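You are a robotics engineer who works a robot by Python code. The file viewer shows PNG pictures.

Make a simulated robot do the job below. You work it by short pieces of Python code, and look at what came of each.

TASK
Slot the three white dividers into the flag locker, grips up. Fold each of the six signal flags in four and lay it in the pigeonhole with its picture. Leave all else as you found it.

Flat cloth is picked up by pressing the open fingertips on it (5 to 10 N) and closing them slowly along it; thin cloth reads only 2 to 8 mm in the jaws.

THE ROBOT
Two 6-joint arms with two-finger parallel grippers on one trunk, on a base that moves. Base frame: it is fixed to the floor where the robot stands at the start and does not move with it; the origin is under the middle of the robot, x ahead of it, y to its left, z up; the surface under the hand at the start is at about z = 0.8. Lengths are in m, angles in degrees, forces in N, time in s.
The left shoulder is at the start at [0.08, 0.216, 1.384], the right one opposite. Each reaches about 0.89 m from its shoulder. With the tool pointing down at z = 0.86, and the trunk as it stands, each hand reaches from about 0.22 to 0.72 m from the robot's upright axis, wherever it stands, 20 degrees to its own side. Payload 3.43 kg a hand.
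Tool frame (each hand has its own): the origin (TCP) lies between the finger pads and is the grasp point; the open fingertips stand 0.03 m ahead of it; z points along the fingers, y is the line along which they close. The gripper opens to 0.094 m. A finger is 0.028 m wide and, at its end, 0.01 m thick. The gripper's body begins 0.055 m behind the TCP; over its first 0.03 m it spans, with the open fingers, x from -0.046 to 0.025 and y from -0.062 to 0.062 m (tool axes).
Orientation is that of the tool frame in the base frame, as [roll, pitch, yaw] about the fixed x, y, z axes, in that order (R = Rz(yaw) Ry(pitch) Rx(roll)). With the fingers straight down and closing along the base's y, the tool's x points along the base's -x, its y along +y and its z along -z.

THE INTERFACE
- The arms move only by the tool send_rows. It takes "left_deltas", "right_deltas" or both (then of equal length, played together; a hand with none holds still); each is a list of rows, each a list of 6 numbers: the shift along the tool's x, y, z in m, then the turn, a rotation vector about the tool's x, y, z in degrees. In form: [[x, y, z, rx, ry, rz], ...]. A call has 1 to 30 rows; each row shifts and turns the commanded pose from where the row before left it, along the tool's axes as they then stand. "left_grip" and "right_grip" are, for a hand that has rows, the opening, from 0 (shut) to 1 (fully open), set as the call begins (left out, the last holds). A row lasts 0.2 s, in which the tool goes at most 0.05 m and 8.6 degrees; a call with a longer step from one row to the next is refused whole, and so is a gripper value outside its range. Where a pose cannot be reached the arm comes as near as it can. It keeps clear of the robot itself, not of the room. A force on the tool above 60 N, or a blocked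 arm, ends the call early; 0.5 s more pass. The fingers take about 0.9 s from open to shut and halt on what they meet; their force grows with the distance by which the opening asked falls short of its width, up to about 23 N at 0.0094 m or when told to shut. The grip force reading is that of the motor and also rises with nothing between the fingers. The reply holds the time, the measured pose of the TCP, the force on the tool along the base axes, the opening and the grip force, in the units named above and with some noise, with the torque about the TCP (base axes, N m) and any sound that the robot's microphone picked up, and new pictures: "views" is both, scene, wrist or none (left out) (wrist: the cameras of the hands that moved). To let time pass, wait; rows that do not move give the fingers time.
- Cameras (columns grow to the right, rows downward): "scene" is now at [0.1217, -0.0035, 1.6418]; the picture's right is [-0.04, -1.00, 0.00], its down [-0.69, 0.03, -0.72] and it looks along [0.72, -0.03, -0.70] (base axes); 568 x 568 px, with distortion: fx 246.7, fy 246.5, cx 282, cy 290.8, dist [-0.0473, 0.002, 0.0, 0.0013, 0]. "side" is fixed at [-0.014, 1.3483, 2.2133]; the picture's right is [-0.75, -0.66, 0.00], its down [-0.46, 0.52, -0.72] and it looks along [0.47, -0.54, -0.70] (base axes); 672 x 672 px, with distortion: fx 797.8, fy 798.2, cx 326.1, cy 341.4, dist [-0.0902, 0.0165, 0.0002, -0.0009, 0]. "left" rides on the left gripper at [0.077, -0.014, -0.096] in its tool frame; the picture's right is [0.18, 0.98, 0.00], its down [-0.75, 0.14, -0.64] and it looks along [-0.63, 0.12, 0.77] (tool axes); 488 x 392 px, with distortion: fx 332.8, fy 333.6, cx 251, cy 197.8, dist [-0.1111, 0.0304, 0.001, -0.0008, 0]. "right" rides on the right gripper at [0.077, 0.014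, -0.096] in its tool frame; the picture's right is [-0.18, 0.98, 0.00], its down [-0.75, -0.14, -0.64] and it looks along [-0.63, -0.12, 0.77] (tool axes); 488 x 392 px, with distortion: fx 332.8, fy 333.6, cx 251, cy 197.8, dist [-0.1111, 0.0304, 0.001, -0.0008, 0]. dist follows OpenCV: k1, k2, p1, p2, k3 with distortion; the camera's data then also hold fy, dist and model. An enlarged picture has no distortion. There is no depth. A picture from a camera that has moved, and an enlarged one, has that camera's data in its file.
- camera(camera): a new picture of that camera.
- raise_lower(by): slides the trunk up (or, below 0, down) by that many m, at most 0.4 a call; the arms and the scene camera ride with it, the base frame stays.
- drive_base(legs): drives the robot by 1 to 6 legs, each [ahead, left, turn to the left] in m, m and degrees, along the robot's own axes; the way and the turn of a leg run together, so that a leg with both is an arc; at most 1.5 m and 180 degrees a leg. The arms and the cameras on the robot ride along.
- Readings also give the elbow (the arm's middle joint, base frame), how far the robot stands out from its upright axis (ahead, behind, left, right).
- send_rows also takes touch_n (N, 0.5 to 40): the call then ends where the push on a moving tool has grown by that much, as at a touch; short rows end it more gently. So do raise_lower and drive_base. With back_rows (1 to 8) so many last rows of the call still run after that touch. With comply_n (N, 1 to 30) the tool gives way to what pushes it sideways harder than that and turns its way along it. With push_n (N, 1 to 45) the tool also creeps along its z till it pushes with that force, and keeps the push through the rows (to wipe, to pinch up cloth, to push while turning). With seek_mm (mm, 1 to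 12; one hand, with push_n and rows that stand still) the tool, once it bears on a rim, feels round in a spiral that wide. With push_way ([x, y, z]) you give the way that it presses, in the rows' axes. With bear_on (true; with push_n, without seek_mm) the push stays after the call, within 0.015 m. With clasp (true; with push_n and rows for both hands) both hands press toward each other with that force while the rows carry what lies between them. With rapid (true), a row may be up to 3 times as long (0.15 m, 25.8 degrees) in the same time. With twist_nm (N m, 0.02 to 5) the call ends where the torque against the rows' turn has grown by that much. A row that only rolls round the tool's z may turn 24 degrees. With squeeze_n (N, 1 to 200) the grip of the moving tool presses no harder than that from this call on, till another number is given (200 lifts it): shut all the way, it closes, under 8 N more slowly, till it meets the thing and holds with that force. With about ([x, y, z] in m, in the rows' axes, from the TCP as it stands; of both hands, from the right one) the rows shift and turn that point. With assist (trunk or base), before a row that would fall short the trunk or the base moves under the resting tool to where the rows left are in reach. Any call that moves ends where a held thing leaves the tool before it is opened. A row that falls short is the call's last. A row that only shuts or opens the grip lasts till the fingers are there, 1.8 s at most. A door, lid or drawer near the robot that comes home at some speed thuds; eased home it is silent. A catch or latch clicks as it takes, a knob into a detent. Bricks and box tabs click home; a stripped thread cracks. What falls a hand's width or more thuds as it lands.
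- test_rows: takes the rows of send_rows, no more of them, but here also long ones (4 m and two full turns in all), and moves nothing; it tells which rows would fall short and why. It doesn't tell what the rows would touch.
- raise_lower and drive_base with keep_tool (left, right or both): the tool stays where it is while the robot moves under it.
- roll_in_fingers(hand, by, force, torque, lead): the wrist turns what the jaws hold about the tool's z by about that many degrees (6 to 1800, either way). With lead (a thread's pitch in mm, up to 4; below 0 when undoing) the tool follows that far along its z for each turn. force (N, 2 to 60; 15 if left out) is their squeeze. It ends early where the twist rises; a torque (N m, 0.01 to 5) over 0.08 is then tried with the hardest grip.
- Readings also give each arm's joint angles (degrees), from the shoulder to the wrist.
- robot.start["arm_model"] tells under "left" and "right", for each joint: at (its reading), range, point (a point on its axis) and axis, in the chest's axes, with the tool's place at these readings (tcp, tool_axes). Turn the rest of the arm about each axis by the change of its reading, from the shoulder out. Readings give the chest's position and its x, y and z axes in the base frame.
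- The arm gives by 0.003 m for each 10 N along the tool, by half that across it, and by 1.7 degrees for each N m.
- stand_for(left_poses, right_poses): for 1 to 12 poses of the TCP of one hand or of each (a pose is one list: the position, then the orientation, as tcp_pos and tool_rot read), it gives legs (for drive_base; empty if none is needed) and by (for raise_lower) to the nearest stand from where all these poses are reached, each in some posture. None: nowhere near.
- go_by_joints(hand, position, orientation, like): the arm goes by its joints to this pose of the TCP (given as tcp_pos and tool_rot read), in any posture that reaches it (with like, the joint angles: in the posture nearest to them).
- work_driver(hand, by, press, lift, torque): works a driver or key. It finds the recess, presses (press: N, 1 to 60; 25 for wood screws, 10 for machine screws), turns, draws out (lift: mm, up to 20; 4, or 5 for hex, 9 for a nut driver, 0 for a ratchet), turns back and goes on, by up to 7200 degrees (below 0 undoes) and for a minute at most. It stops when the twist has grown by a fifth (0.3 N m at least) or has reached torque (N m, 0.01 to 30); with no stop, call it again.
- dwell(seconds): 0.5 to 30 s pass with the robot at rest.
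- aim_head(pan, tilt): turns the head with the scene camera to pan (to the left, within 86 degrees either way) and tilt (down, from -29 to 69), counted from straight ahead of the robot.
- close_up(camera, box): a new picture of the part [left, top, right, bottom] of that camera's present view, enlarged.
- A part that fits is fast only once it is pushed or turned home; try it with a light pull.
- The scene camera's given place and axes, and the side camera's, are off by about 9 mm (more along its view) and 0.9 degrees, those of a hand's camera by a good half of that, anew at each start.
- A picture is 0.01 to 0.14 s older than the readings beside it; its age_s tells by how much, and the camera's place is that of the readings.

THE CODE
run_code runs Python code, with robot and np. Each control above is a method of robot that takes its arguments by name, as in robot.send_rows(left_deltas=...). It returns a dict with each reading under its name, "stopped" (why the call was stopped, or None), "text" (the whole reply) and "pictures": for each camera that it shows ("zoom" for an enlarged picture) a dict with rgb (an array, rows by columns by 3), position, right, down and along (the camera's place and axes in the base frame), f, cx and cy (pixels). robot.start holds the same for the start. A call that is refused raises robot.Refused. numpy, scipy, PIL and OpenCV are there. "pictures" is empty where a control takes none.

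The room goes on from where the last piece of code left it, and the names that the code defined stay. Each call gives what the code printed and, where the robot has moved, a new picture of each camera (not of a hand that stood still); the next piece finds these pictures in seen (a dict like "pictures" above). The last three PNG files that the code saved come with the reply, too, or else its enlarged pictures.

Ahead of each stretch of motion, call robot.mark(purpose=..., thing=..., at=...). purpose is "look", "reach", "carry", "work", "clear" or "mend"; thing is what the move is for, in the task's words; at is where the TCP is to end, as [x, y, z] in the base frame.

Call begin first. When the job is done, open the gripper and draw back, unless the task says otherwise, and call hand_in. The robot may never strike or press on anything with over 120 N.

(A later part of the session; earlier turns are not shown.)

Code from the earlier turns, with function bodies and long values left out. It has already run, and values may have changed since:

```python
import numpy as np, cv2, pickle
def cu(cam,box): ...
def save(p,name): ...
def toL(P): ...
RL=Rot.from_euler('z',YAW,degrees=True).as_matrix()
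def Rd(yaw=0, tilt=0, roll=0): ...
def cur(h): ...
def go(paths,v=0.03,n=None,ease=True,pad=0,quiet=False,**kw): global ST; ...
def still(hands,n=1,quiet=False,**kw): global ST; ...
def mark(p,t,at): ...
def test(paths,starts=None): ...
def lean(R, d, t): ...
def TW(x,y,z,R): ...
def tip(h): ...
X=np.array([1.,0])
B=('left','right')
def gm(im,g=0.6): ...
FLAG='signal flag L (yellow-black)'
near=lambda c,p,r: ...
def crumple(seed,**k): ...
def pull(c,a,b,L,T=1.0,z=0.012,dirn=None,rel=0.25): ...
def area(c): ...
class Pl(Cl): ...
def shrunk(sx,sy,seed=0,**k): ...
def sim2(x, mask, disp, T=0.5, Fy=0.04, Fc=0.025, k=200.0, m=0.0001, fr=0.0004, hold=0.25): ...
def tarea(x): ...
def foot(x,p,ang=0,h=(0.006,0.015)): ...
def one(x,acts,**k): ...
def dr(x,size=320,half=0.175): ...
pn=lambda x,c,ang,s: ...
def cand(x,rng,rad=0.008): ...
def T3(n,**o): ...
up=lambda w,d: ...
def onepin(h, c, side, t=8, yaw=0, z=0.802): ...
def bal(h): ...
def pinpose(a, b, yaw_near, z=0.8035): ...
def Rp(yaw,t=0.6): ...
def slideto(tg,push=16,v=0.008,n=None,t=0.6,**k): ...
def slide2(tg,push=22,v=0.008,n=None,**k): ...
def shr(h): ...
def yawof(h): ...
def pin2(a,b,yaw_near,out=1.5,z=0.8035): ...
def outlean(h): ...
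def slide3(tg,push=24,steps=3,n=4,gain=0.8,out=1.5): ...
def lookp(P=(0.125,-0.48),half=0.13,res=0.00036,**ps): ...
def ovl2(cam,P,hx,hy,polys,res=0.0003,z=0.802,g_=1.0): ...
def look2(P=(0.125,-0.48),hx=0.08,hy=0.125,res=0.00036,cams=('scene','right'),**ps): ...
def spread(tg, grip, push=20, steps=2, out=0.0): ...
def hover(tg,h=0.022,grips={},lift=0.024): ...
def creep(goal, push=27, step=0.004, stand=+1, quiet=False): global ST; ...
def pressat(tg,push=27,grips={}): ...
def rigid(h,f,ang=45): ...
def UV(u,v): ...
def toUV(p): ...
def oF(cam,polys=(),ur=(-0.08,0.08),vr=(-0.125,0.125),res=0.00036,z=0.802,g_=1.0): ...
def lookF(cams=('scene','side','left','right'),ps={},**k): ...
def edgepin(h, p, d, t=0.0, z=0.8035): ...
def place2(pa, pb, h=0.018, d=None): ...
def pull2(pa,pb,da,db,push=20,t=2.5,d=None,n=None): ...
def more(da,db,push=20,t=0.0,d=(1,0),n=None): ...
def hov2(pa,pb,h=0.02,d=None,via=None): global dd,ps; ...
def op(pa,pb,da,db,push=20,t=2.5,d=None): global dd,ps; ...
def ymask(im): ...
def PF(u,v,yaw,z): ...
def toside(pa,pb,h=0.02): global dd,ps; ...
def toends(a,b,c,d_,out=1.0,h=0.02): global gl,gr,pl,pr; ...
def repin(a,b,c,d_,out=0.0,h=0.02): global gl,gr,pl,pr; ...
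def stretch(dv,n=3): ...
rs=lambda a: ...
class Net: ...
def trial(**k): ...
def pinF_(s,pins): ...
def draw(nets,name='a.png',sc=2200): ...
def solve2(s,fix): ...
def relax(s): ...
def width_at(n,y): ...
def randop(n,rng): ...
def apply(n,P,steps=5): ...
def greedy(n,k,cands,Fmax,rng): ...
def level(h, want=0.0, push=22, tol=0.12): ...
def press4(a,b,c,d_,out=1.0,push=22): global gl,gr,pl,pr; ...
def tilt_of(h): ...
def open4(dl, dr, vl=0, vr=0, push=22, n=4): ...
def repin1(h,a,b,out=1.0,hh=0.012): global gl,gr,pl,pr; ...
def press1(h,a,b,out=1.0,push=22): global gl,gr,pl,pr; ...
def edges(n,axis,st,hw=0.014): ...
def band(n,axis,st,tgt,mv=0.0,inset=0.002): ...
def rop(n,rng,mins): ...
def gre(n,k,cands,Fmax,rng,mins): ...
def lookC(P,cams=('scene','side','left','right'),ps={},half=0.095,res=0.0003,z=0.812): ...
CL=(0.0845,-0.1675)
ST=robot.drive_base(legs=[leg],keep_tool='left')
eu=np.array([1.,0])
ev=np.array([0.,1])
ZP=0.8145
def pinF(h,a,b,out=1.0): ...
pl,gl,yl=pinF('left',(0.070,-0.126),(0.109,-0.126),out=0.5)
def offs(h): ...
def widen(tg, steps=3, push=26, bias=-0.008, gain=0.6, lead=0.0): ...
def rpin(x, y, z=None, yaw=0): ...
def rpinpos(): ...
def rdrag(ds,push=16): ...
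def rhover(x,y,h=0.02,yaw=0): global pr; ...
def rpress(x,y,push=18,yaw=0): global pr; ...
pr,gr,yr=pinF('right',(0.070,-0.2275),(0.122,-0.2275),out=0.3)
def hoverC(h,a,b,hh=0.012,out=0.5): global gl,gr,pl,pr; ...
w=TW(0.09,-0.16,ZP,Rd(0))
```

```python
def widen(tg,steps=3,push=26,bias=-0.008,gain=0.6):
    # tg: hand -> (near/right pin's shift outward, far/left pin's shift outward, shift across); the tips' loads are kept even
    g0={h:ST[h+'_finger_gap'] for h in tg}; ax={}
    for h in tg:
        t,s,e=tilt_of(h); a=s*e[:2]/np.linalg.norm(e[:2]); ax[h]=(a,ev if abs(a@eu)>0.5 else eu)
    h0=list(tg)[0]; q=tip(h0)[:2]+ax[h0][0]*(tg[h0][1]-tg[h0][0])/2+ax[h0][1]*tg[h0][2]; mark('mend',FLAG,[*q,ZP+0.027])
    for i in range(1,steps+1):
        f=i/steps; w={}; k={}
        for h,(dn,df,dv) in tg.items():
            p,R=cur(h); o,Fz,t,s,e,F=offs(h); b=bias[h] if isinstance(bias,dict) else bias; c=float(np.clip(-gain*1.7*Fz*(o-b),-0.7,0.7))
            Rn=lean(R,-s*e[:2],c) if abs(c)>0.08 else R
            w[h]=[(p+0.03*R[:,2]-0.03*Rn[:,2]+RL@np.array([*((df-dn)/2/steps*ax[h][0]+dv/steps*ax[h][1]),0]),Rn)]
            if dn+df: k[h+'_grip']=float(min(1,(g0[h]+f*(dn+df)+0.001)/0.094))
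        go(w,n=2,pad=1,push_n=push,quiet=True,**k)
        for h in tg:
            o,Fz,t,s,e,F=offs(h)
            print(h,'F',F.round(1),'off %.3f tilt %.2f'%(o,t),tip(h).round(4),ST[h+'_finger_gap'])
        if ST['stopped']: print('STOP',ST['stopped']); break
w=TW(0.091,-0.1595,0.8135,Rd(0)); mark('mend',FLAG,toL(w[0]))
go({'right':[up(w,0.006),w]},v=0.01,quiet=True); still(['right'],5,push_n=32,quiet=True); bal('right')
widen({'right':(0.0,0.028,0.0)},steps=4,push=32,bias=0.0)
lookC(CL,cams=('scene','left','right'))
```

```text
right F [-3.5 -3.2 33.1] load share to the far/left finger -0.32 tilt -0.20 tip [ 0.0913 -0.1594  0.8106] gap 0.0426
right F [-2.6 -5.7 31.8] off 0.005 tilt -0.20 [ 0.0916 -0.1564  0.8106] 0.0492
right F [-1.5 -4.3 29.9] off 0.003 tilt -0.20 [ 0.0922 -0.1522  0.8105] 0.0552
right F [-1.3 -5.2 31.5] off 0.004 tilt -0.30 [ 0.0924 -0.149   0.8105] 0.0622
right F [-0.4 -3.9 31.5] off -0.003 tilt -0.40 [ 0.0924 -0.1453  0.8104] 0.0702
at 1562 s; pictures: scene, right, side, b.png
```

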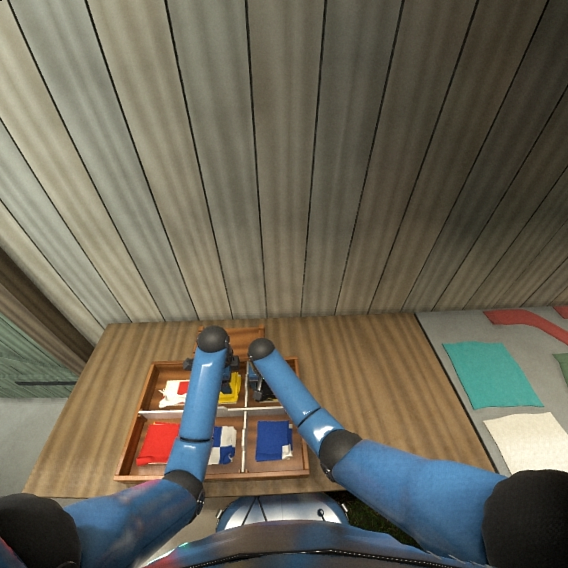

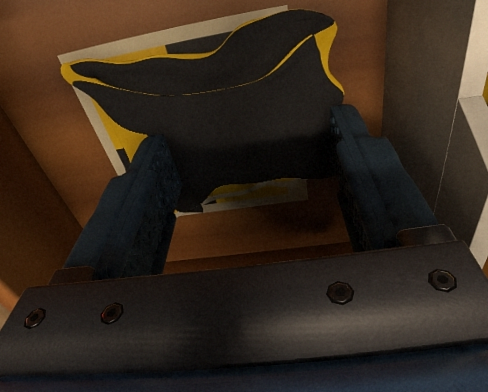

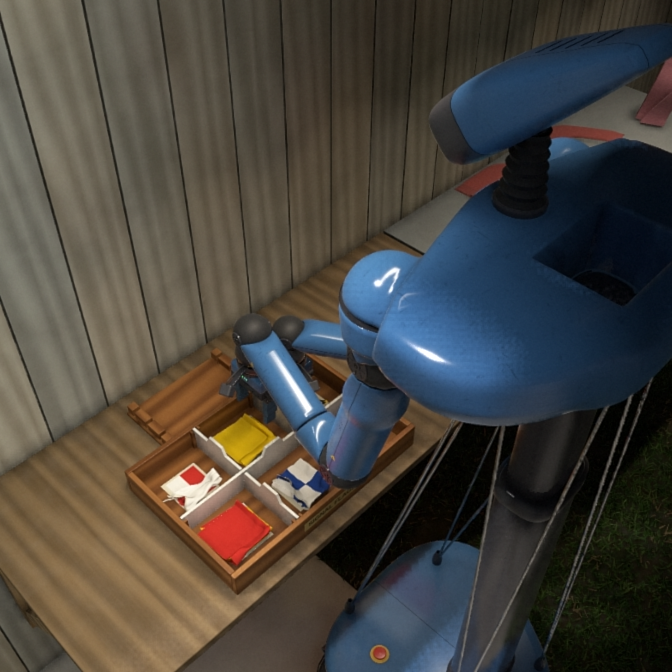

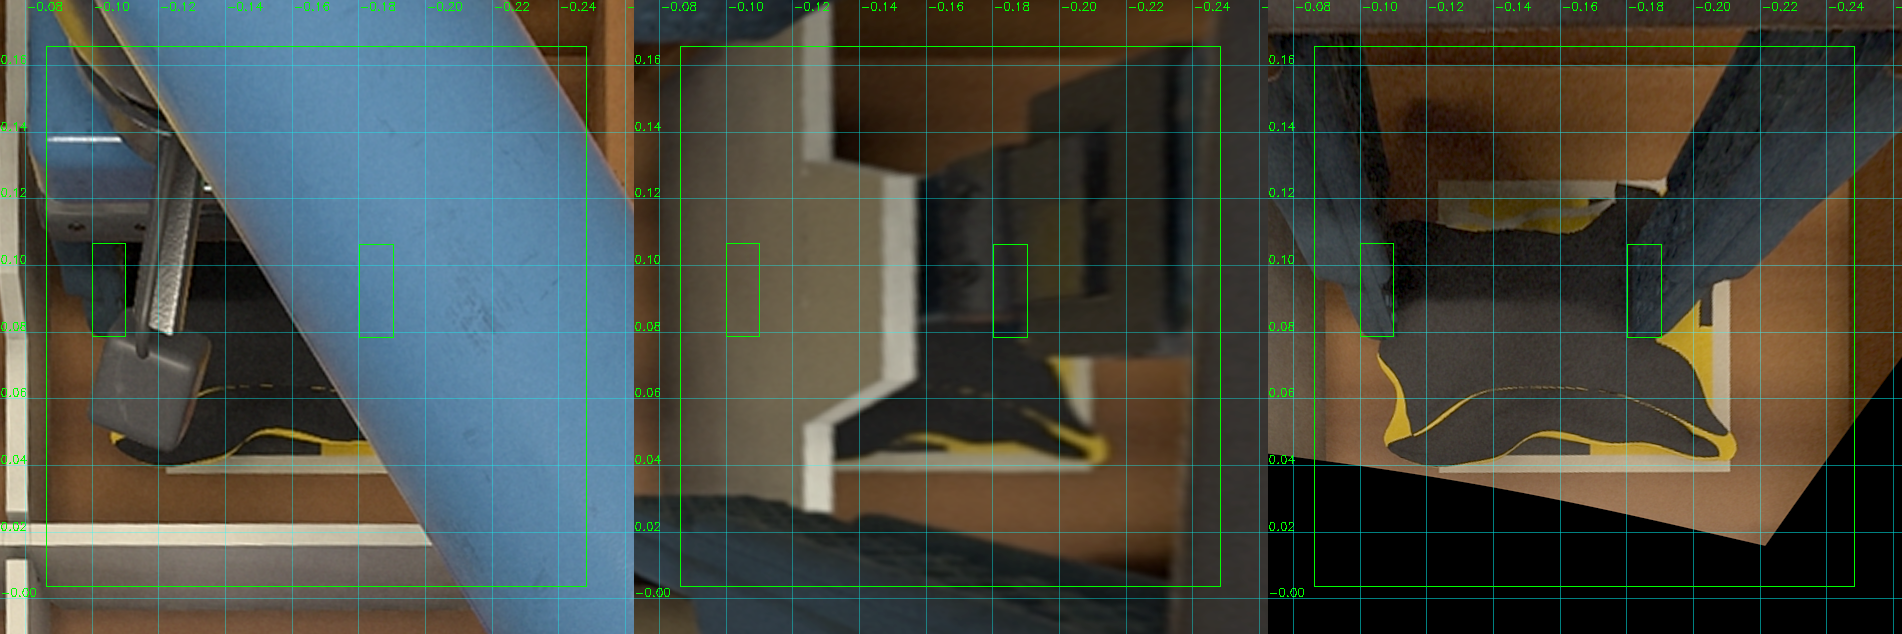

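```python
mark('mend',FLAG,[0.11,-0.238,0.86])
go({'right':[(cur('right')[0]+[0,0,0.026],cur('right')[1])]},v=0.012,quiet=True)
pr=rpin(0.108,-0.187); pl,gl,yl=pinF('left',(0.05,-0.114),(0.108,-0.114),out=0.5)
wr=[TW(0.094,-0.155,0.873,Rd(0)),TW(0.102,-0.21,0.88,Rd(0)),TW(0.108,-0.239,0.872,Rd(0))]
wl=[TW(0.084,-0.04,0.90,lean(Rd(-90),X,3)),TW(0.082,-0.075,0.90,lean(Rd(-90),X,3)),TW(0.08,-0.112,0.89,lean(Rd(-90),X,2))]
r=test({'left':wl,'right':wr})
if r['text'].startswith('every'):
    go({'left':wl,'right':wr},v=0.02,quiet=True,left_grip=gl)
    lookC(CL,cams=('scene','left','right'),ps={'left':pl,'right':rpin(0.108,-0.187-0.012)})
```

```text
every row is in reach
at 1565 s; pictures: scene, right, left, side, b.png
```

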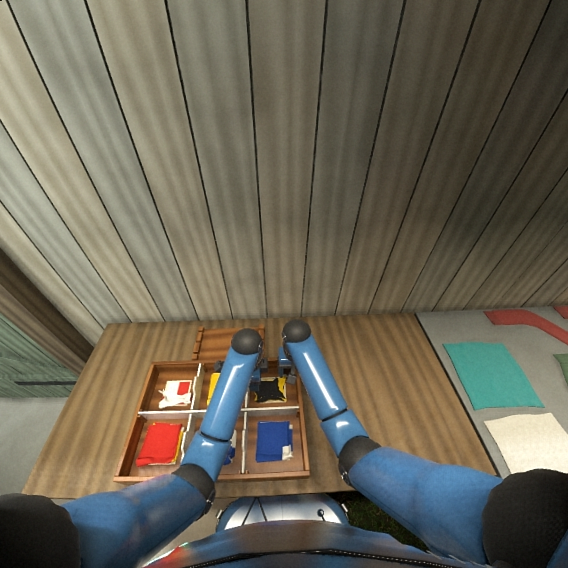

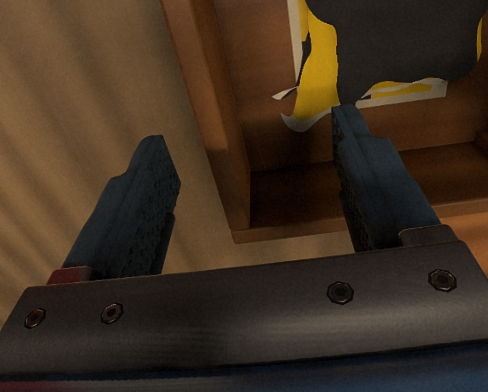

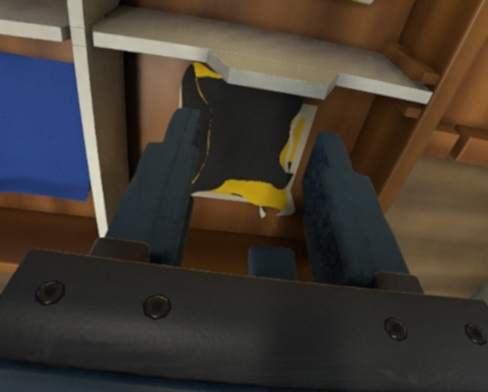

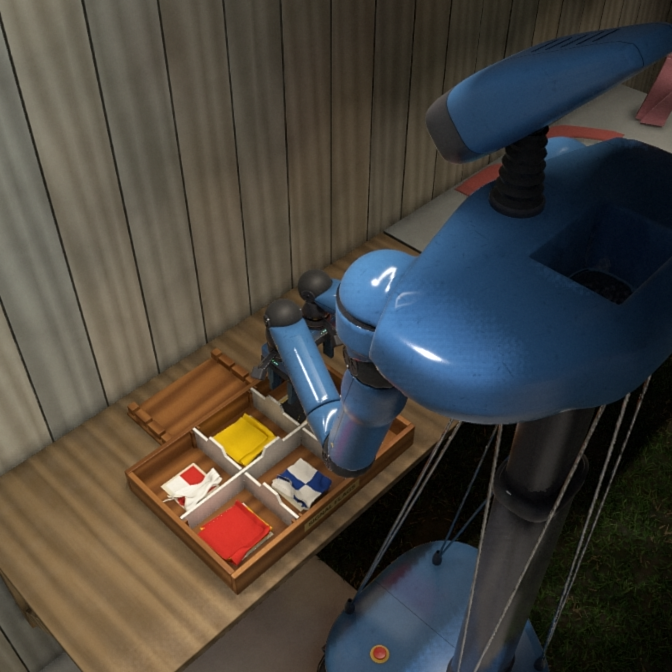

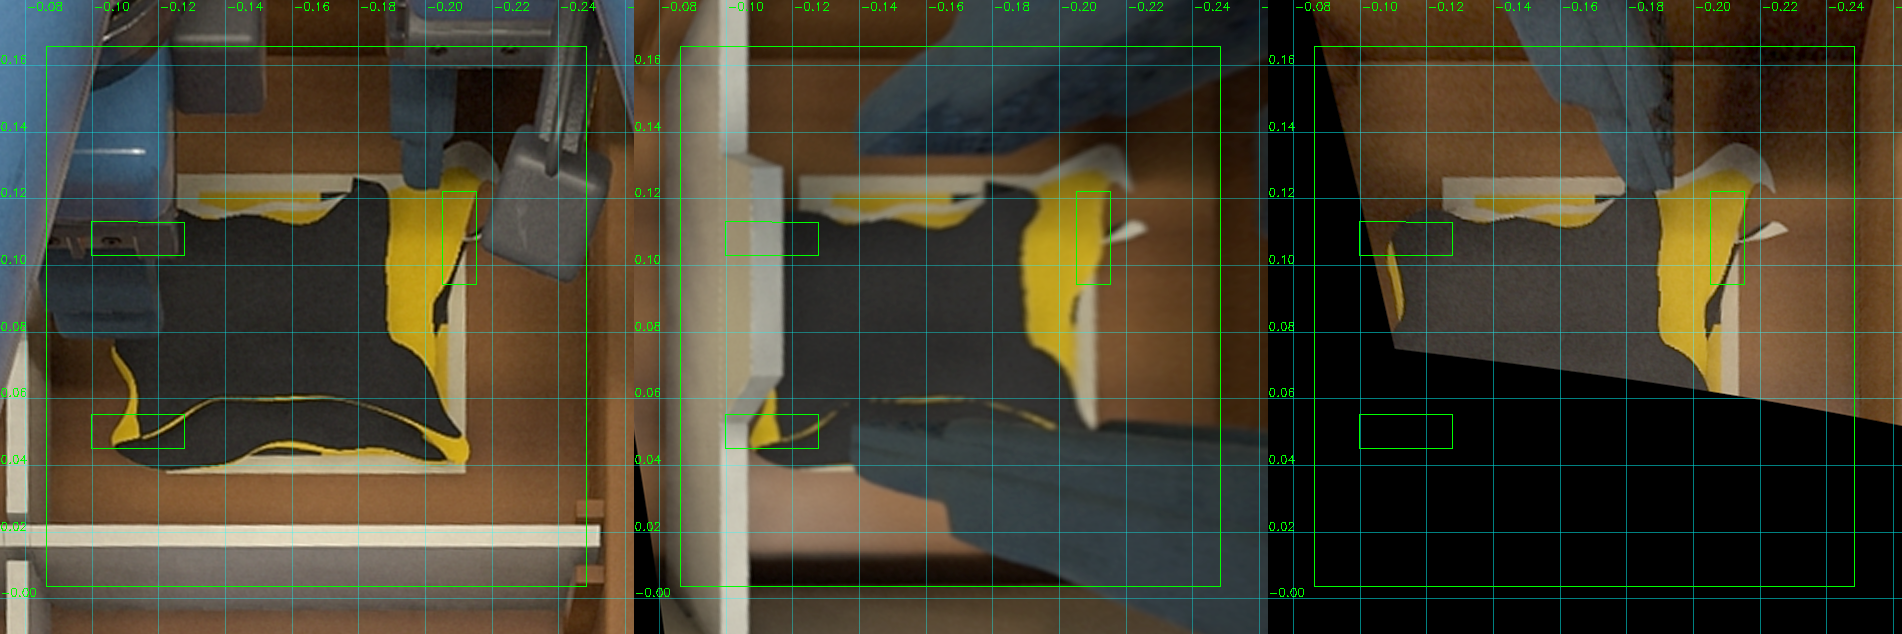

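```python
pr=rpin(0.109,-0.1835); pl,gl,yl=pinF('left',(0.052,-0.114),(0.107,-0.114),out=0.5)
mark('mend',FLAG,toL(pl[0]))
go({'right':[(cur('right')[0]+[0,0,-0.002],None)]},n=2,right_grip=1.0,quiet=True) if False else None
go({'left':[up(pl,0.04),up(pl,0.008),pl],'right':[up(pr,0.054),up(pr,0.008),pr]},v=0.012,quiet=True,right_grip=1.0,left_grip=gl)
still(B,4,push_n=20,quiet=True); still(['left'],3,push_n=32,quiet=True); bal('left'); print(ST['right_ft_force'],rpinpos())
widen({'left':(0.024,0.0,0.004)},steps=4,push=32,bias=-0.01)
lookC(CL,cams=('scene','left','right'))
```

```text
left F [-1.3  5.2 32.9] load share to the far/left finger -1.06 tilt -0.20 tip [ 0.0796 -0.1141  0.8102] gap 0.0448
[0.8, -2.9, 16.8] [ 0.1093 -0.1824  0.8106]
left F [ 6.5  4.2 28.5] off -0.026 tilt -0.20 [ 0.0807 -0.1146  0.8102] 0.0504
left F [ 8.1 -0.5 31. ] off -0.018 tilt -0.30 [ 0.0791 -0.1147  0.8101] 0.0556
left F [ 6.1 -2.7 31.9] off -0.009 tilt -0.30 [ 0.0761 -0.1146  0.8101] 0.0612
left F [ 8.2 -2.2 32.4] off -0.027 tilt -0.30 [ 0.0733 -0.1142  0.8101] 0.0676
at 1575 s; pictures: scene, right, left, side, b.png
```

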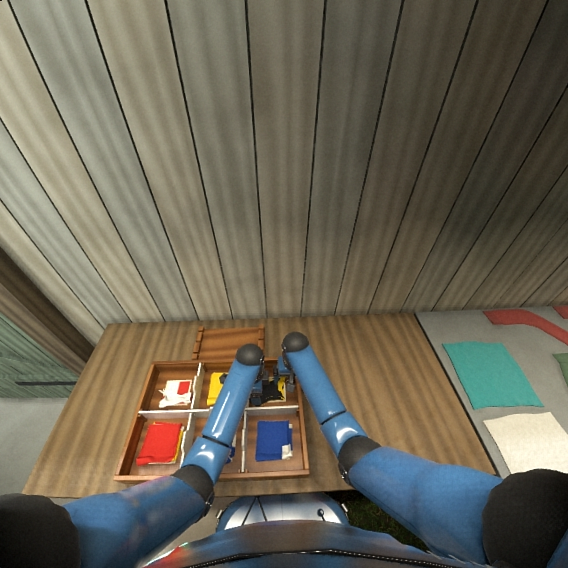

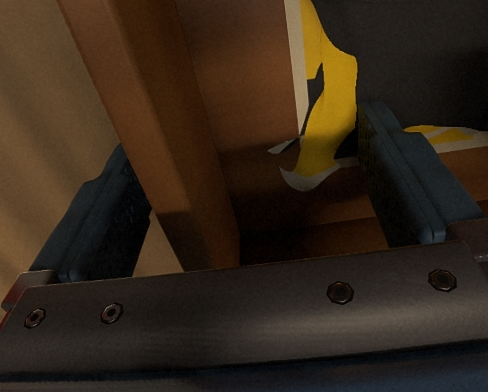

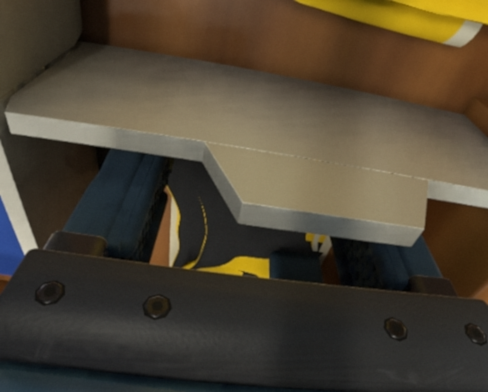

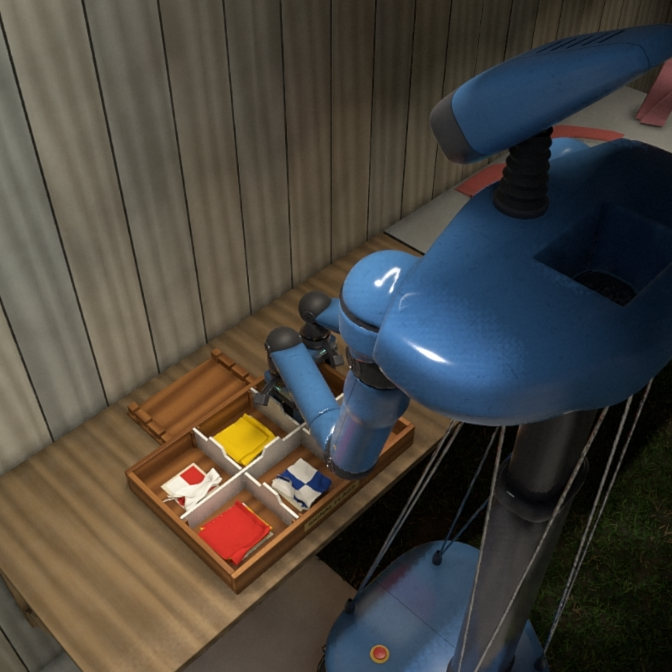

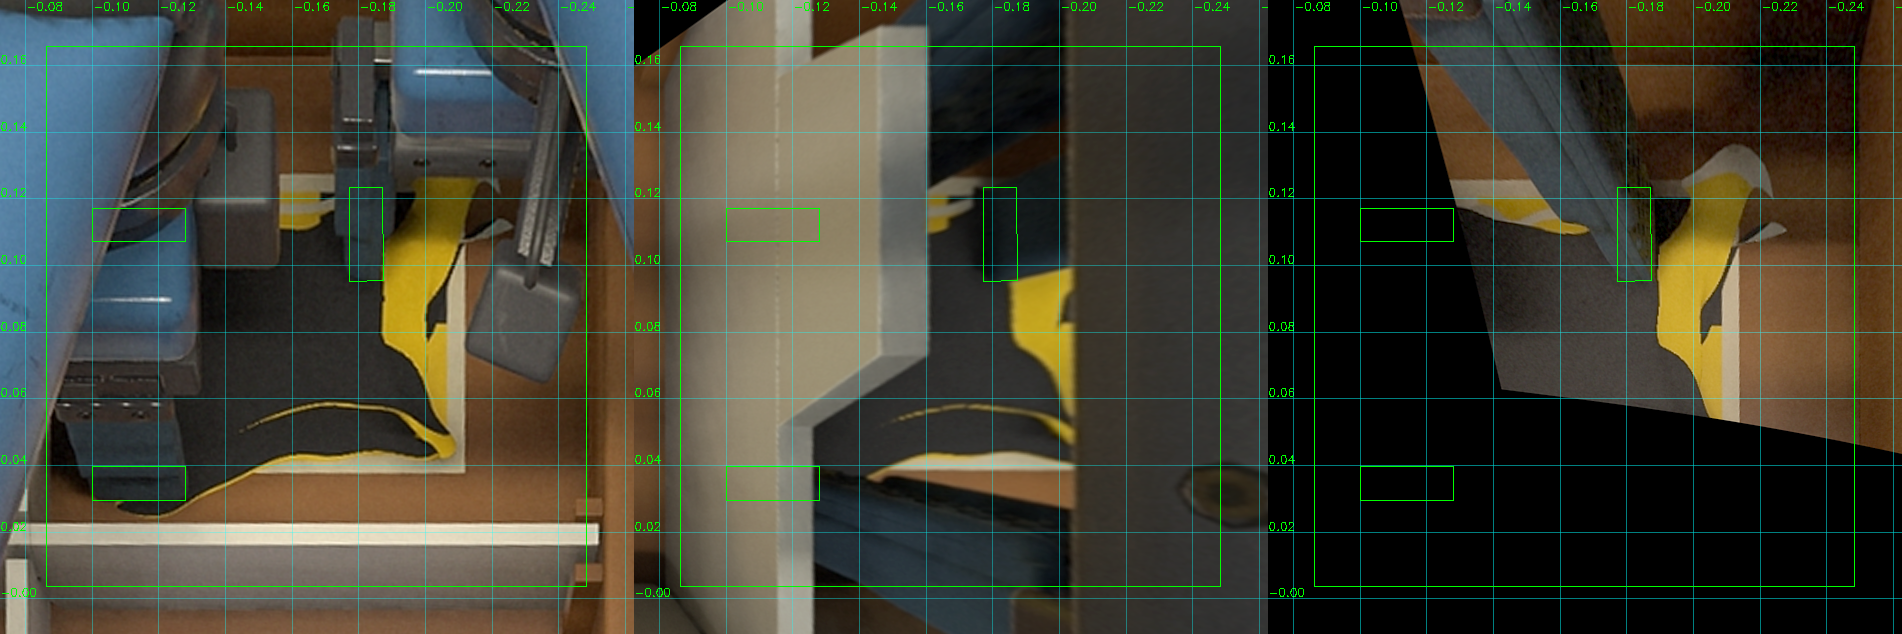

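```python
still(['right'],2,push_n=10,quiet=True)
rdrag([(0.003,-0.012),(0.008,-0.032)],push=10)
lookC(CL,cams=('scene','left','right'))
```

```text
[-1.4, 7.8, 10.6] [ 0.1156 -0.2111  0.8103] None
at 1579 s; pictures: scene, right, side, b.png
```

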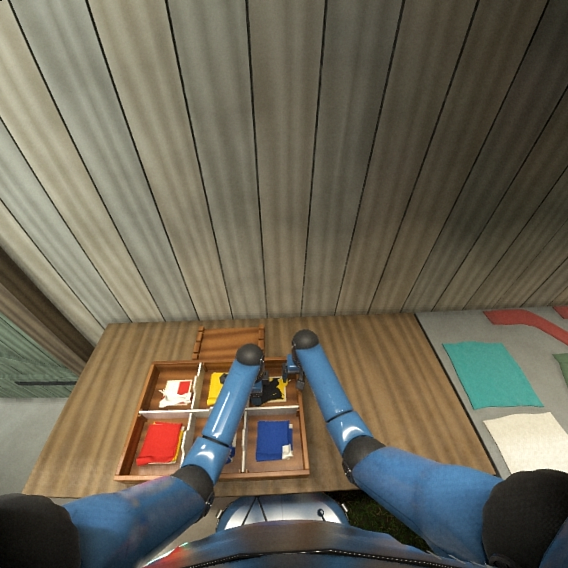

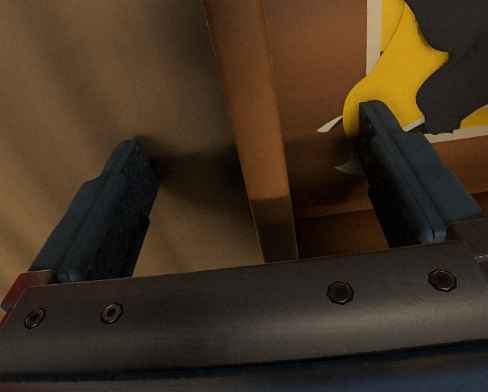

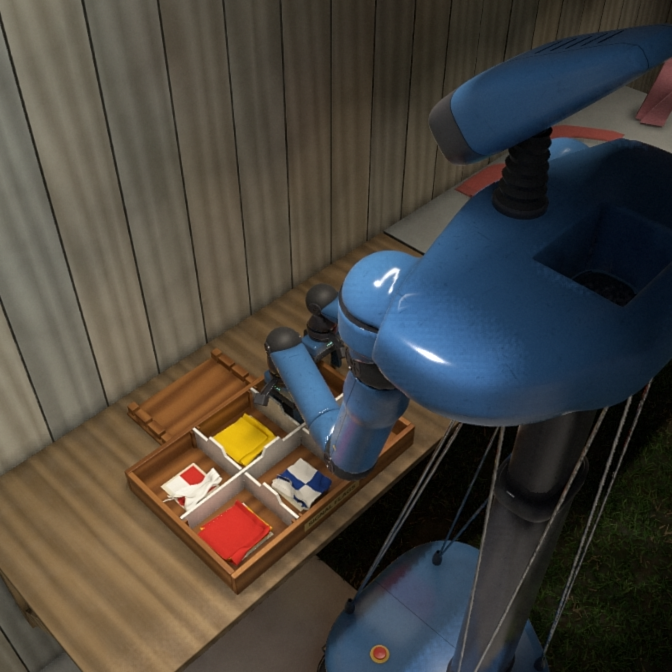

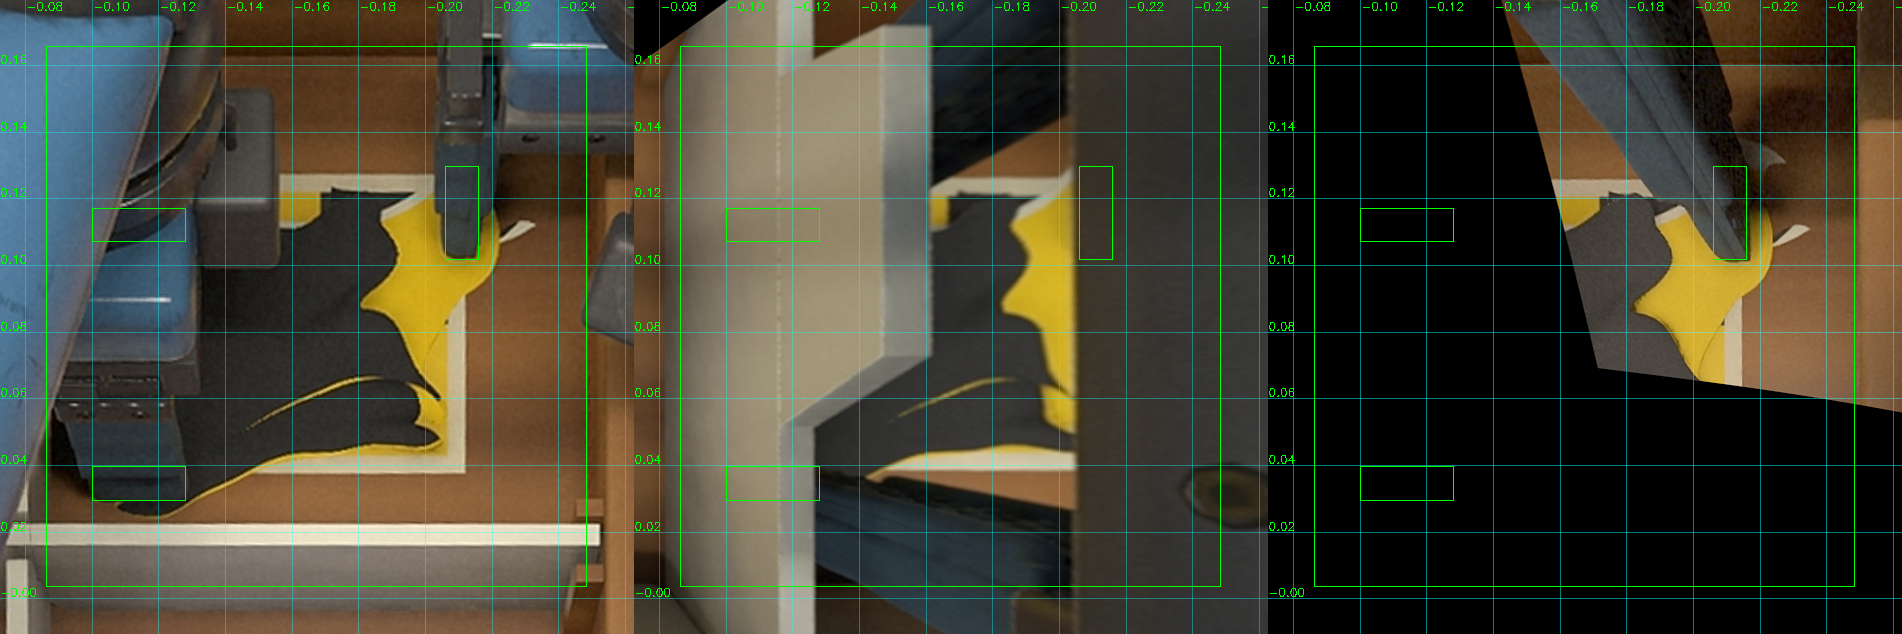

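```python
rhover(0.131,-0.181,h=0.03)
lookC(CL,ps={'right':pr},cams=('scene','left','right'))
z1=cu('right',[270,0,488,175]); save(gm(z1['rgb'],0.6),'a.png')
```

```text
at 1584 s; pictures: scene, right, side, b.png, a.png
```

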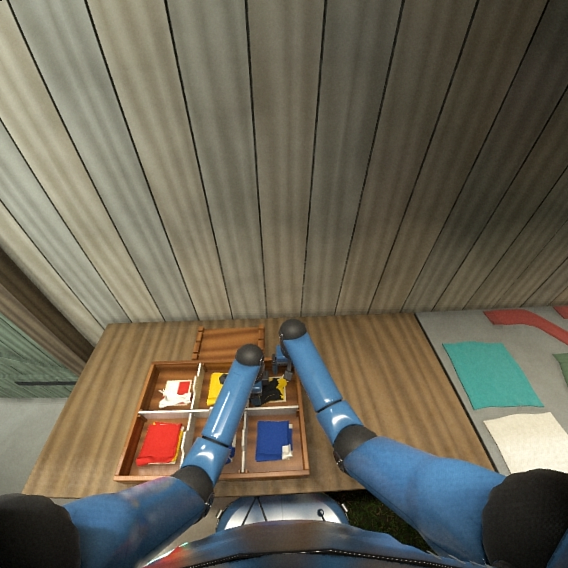

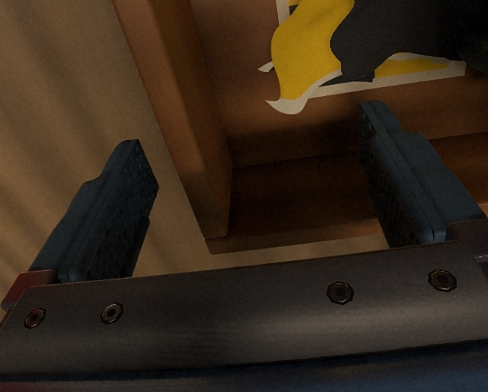

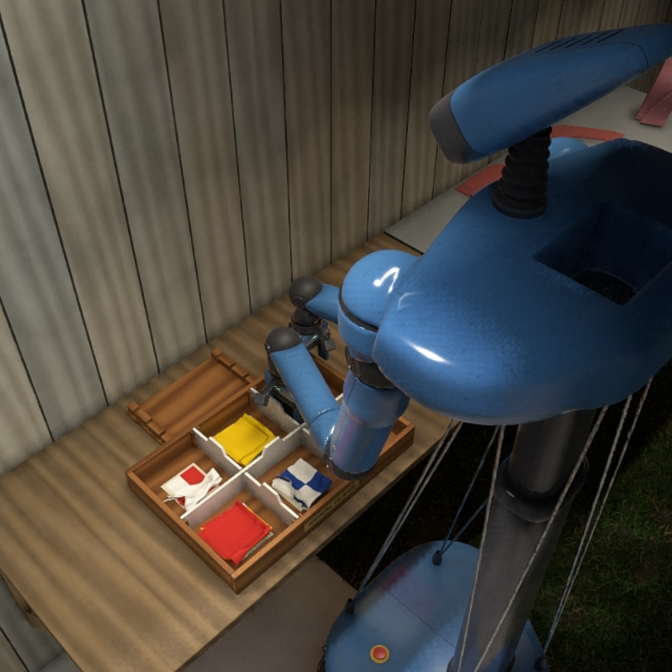

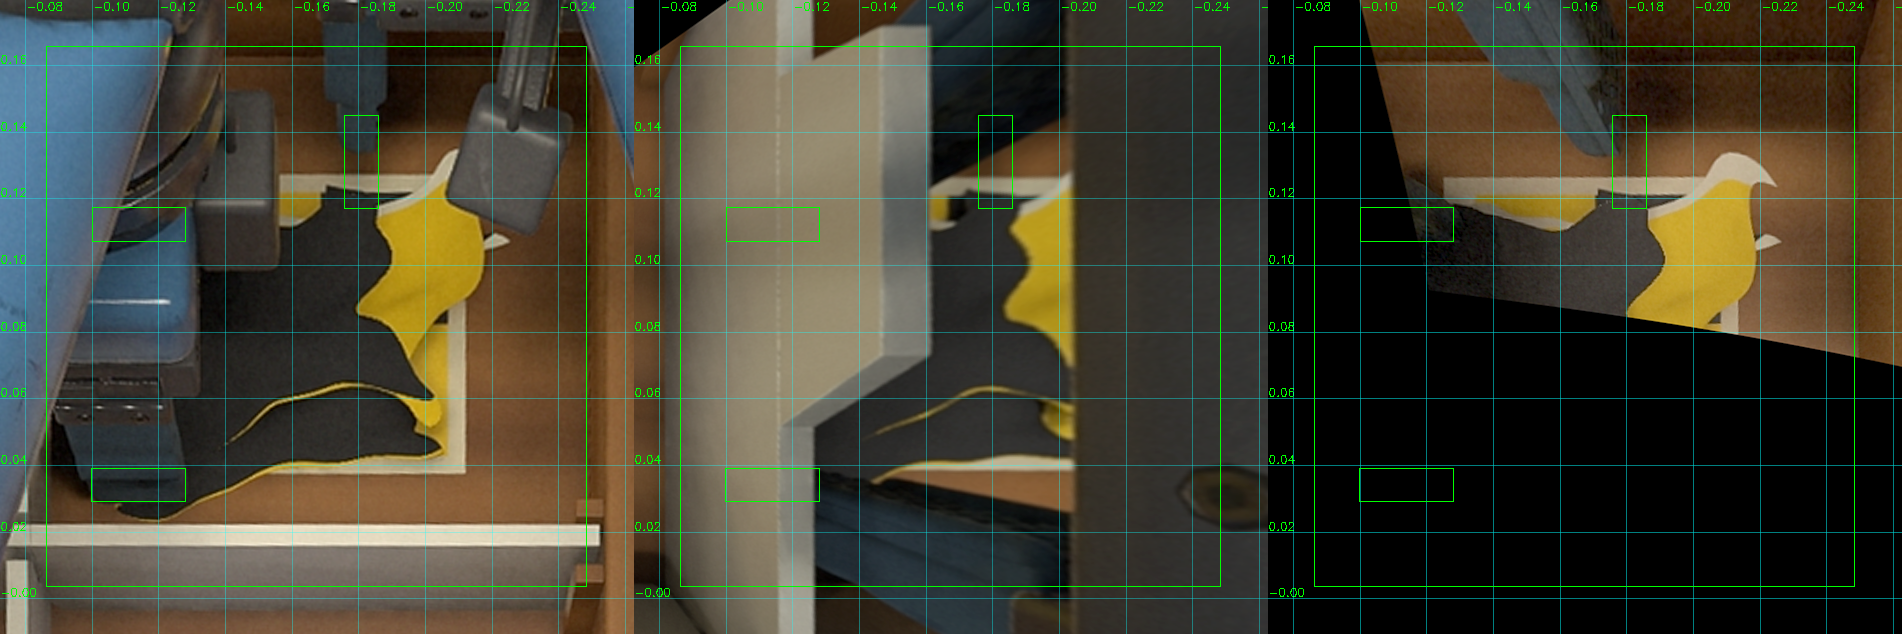

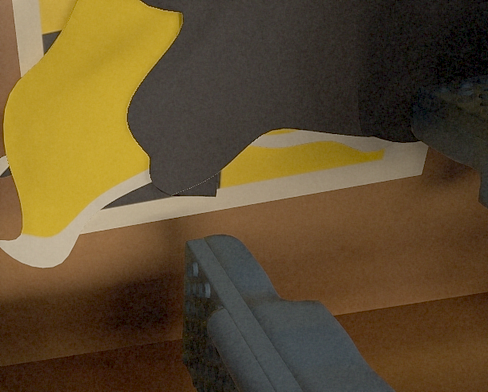

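```python
rpress(0.1285,-0.1795,push=20)
rdrag([(0.011,-0.005),(0.015,-0.018),(0.012,-0.034)],push=20)
lookC(CL,cams=('scene','left','right'))
```

```text
[-2.9, -5.5, 20.7] [ 0.1289 -0.1786  0.81  ]
[0.8, 12.4, 19.8] [ 0.1416 -0.2064  0.8101] None
at 1590 s; pictures: scene, right, side, b.png
```

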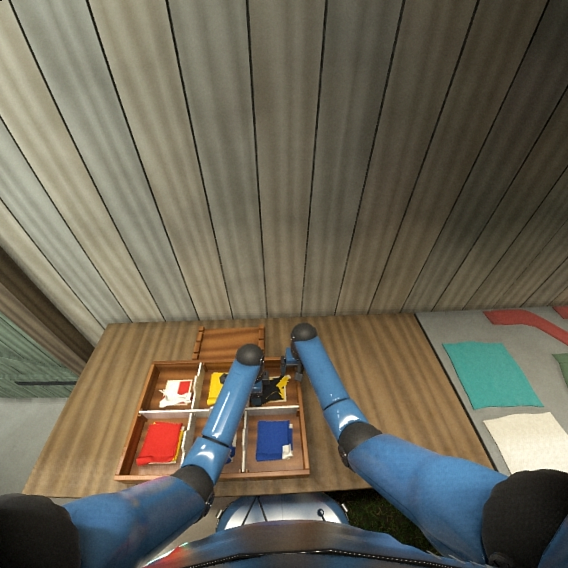

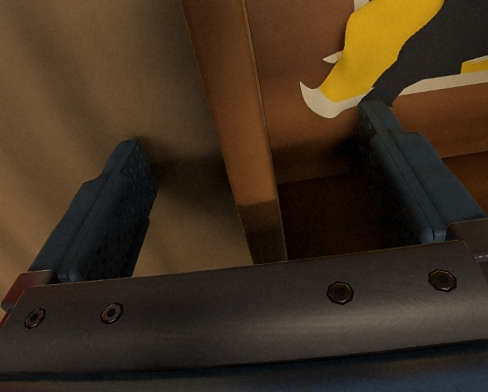

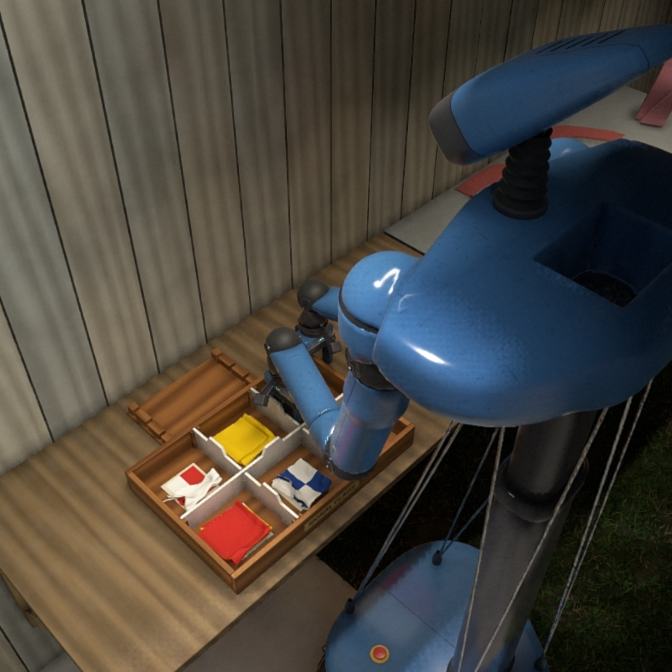

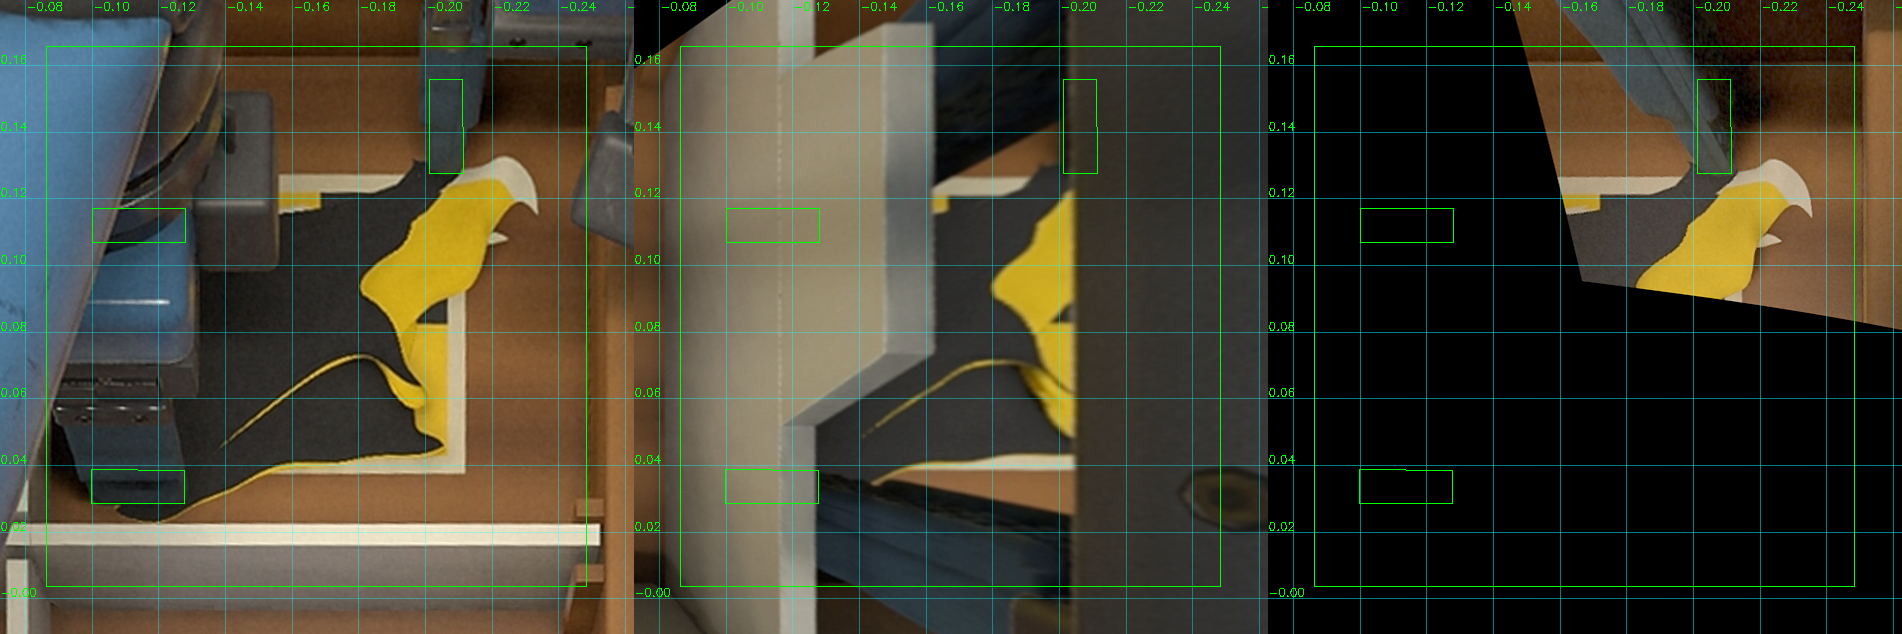

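```python
rhover(0.07,-0.191,h=0.025)
lookC(CL,ps={'right':pr},cams=('scene','left','right'))
```

```text
at 1593 s; pictures: scene, right, side, b.png
```

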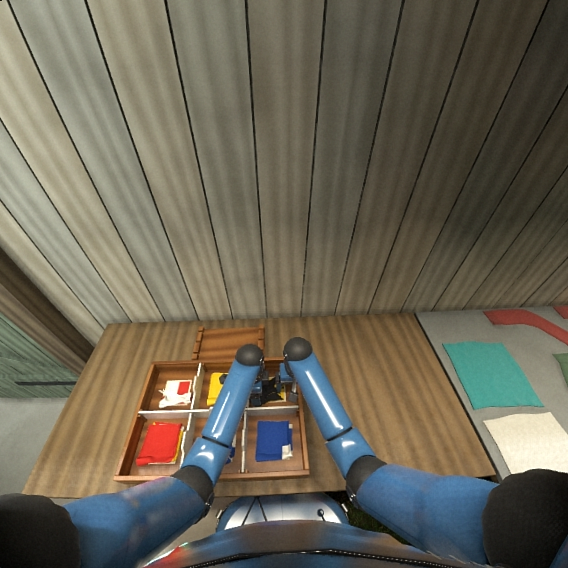

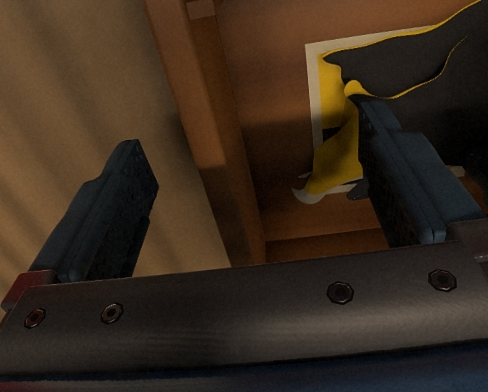

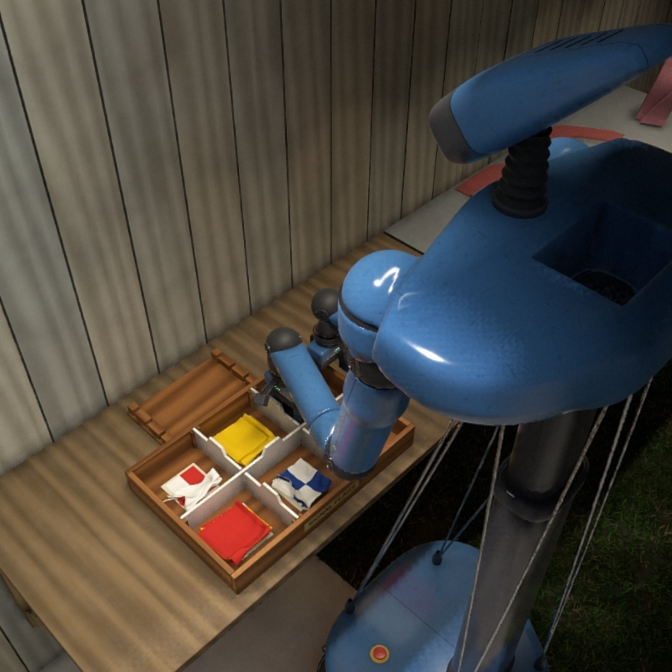

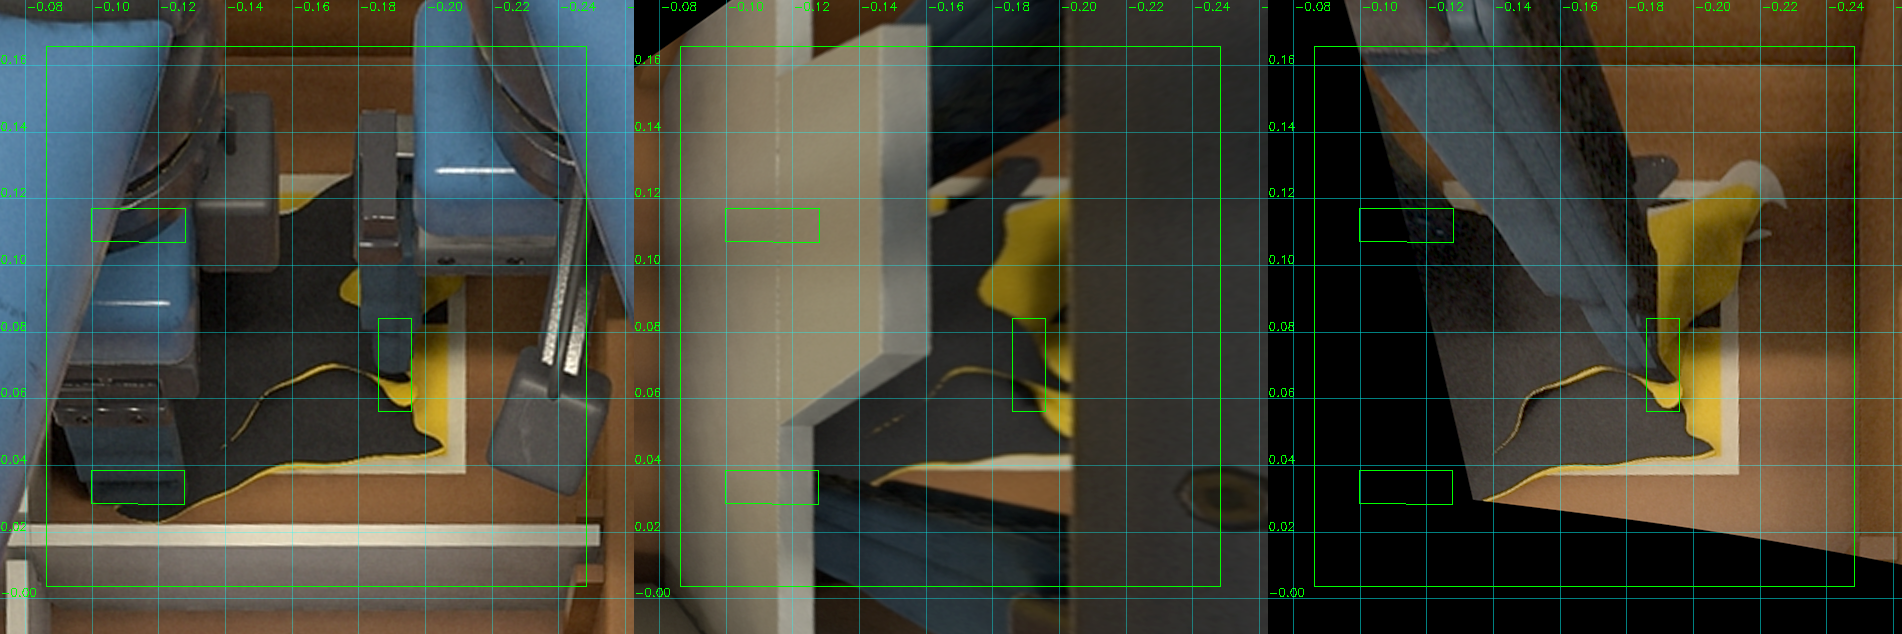

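```python
rpress(0.073,-0.187,push=22)
rdrag([(-0.014,-0.012),(-0.031,-0.024)],push=22)
lookC(CL,cams=('scene','left','right'))
```

```text
[-2.4, -3.8, 20.2] [ 0.074  -0.1857  0.8106]
[7.0, 6.8, 22.2] [ 0.0484 -0.204   0.8107] None
at 1598 s; pictures: scene, right, side, b.png
```

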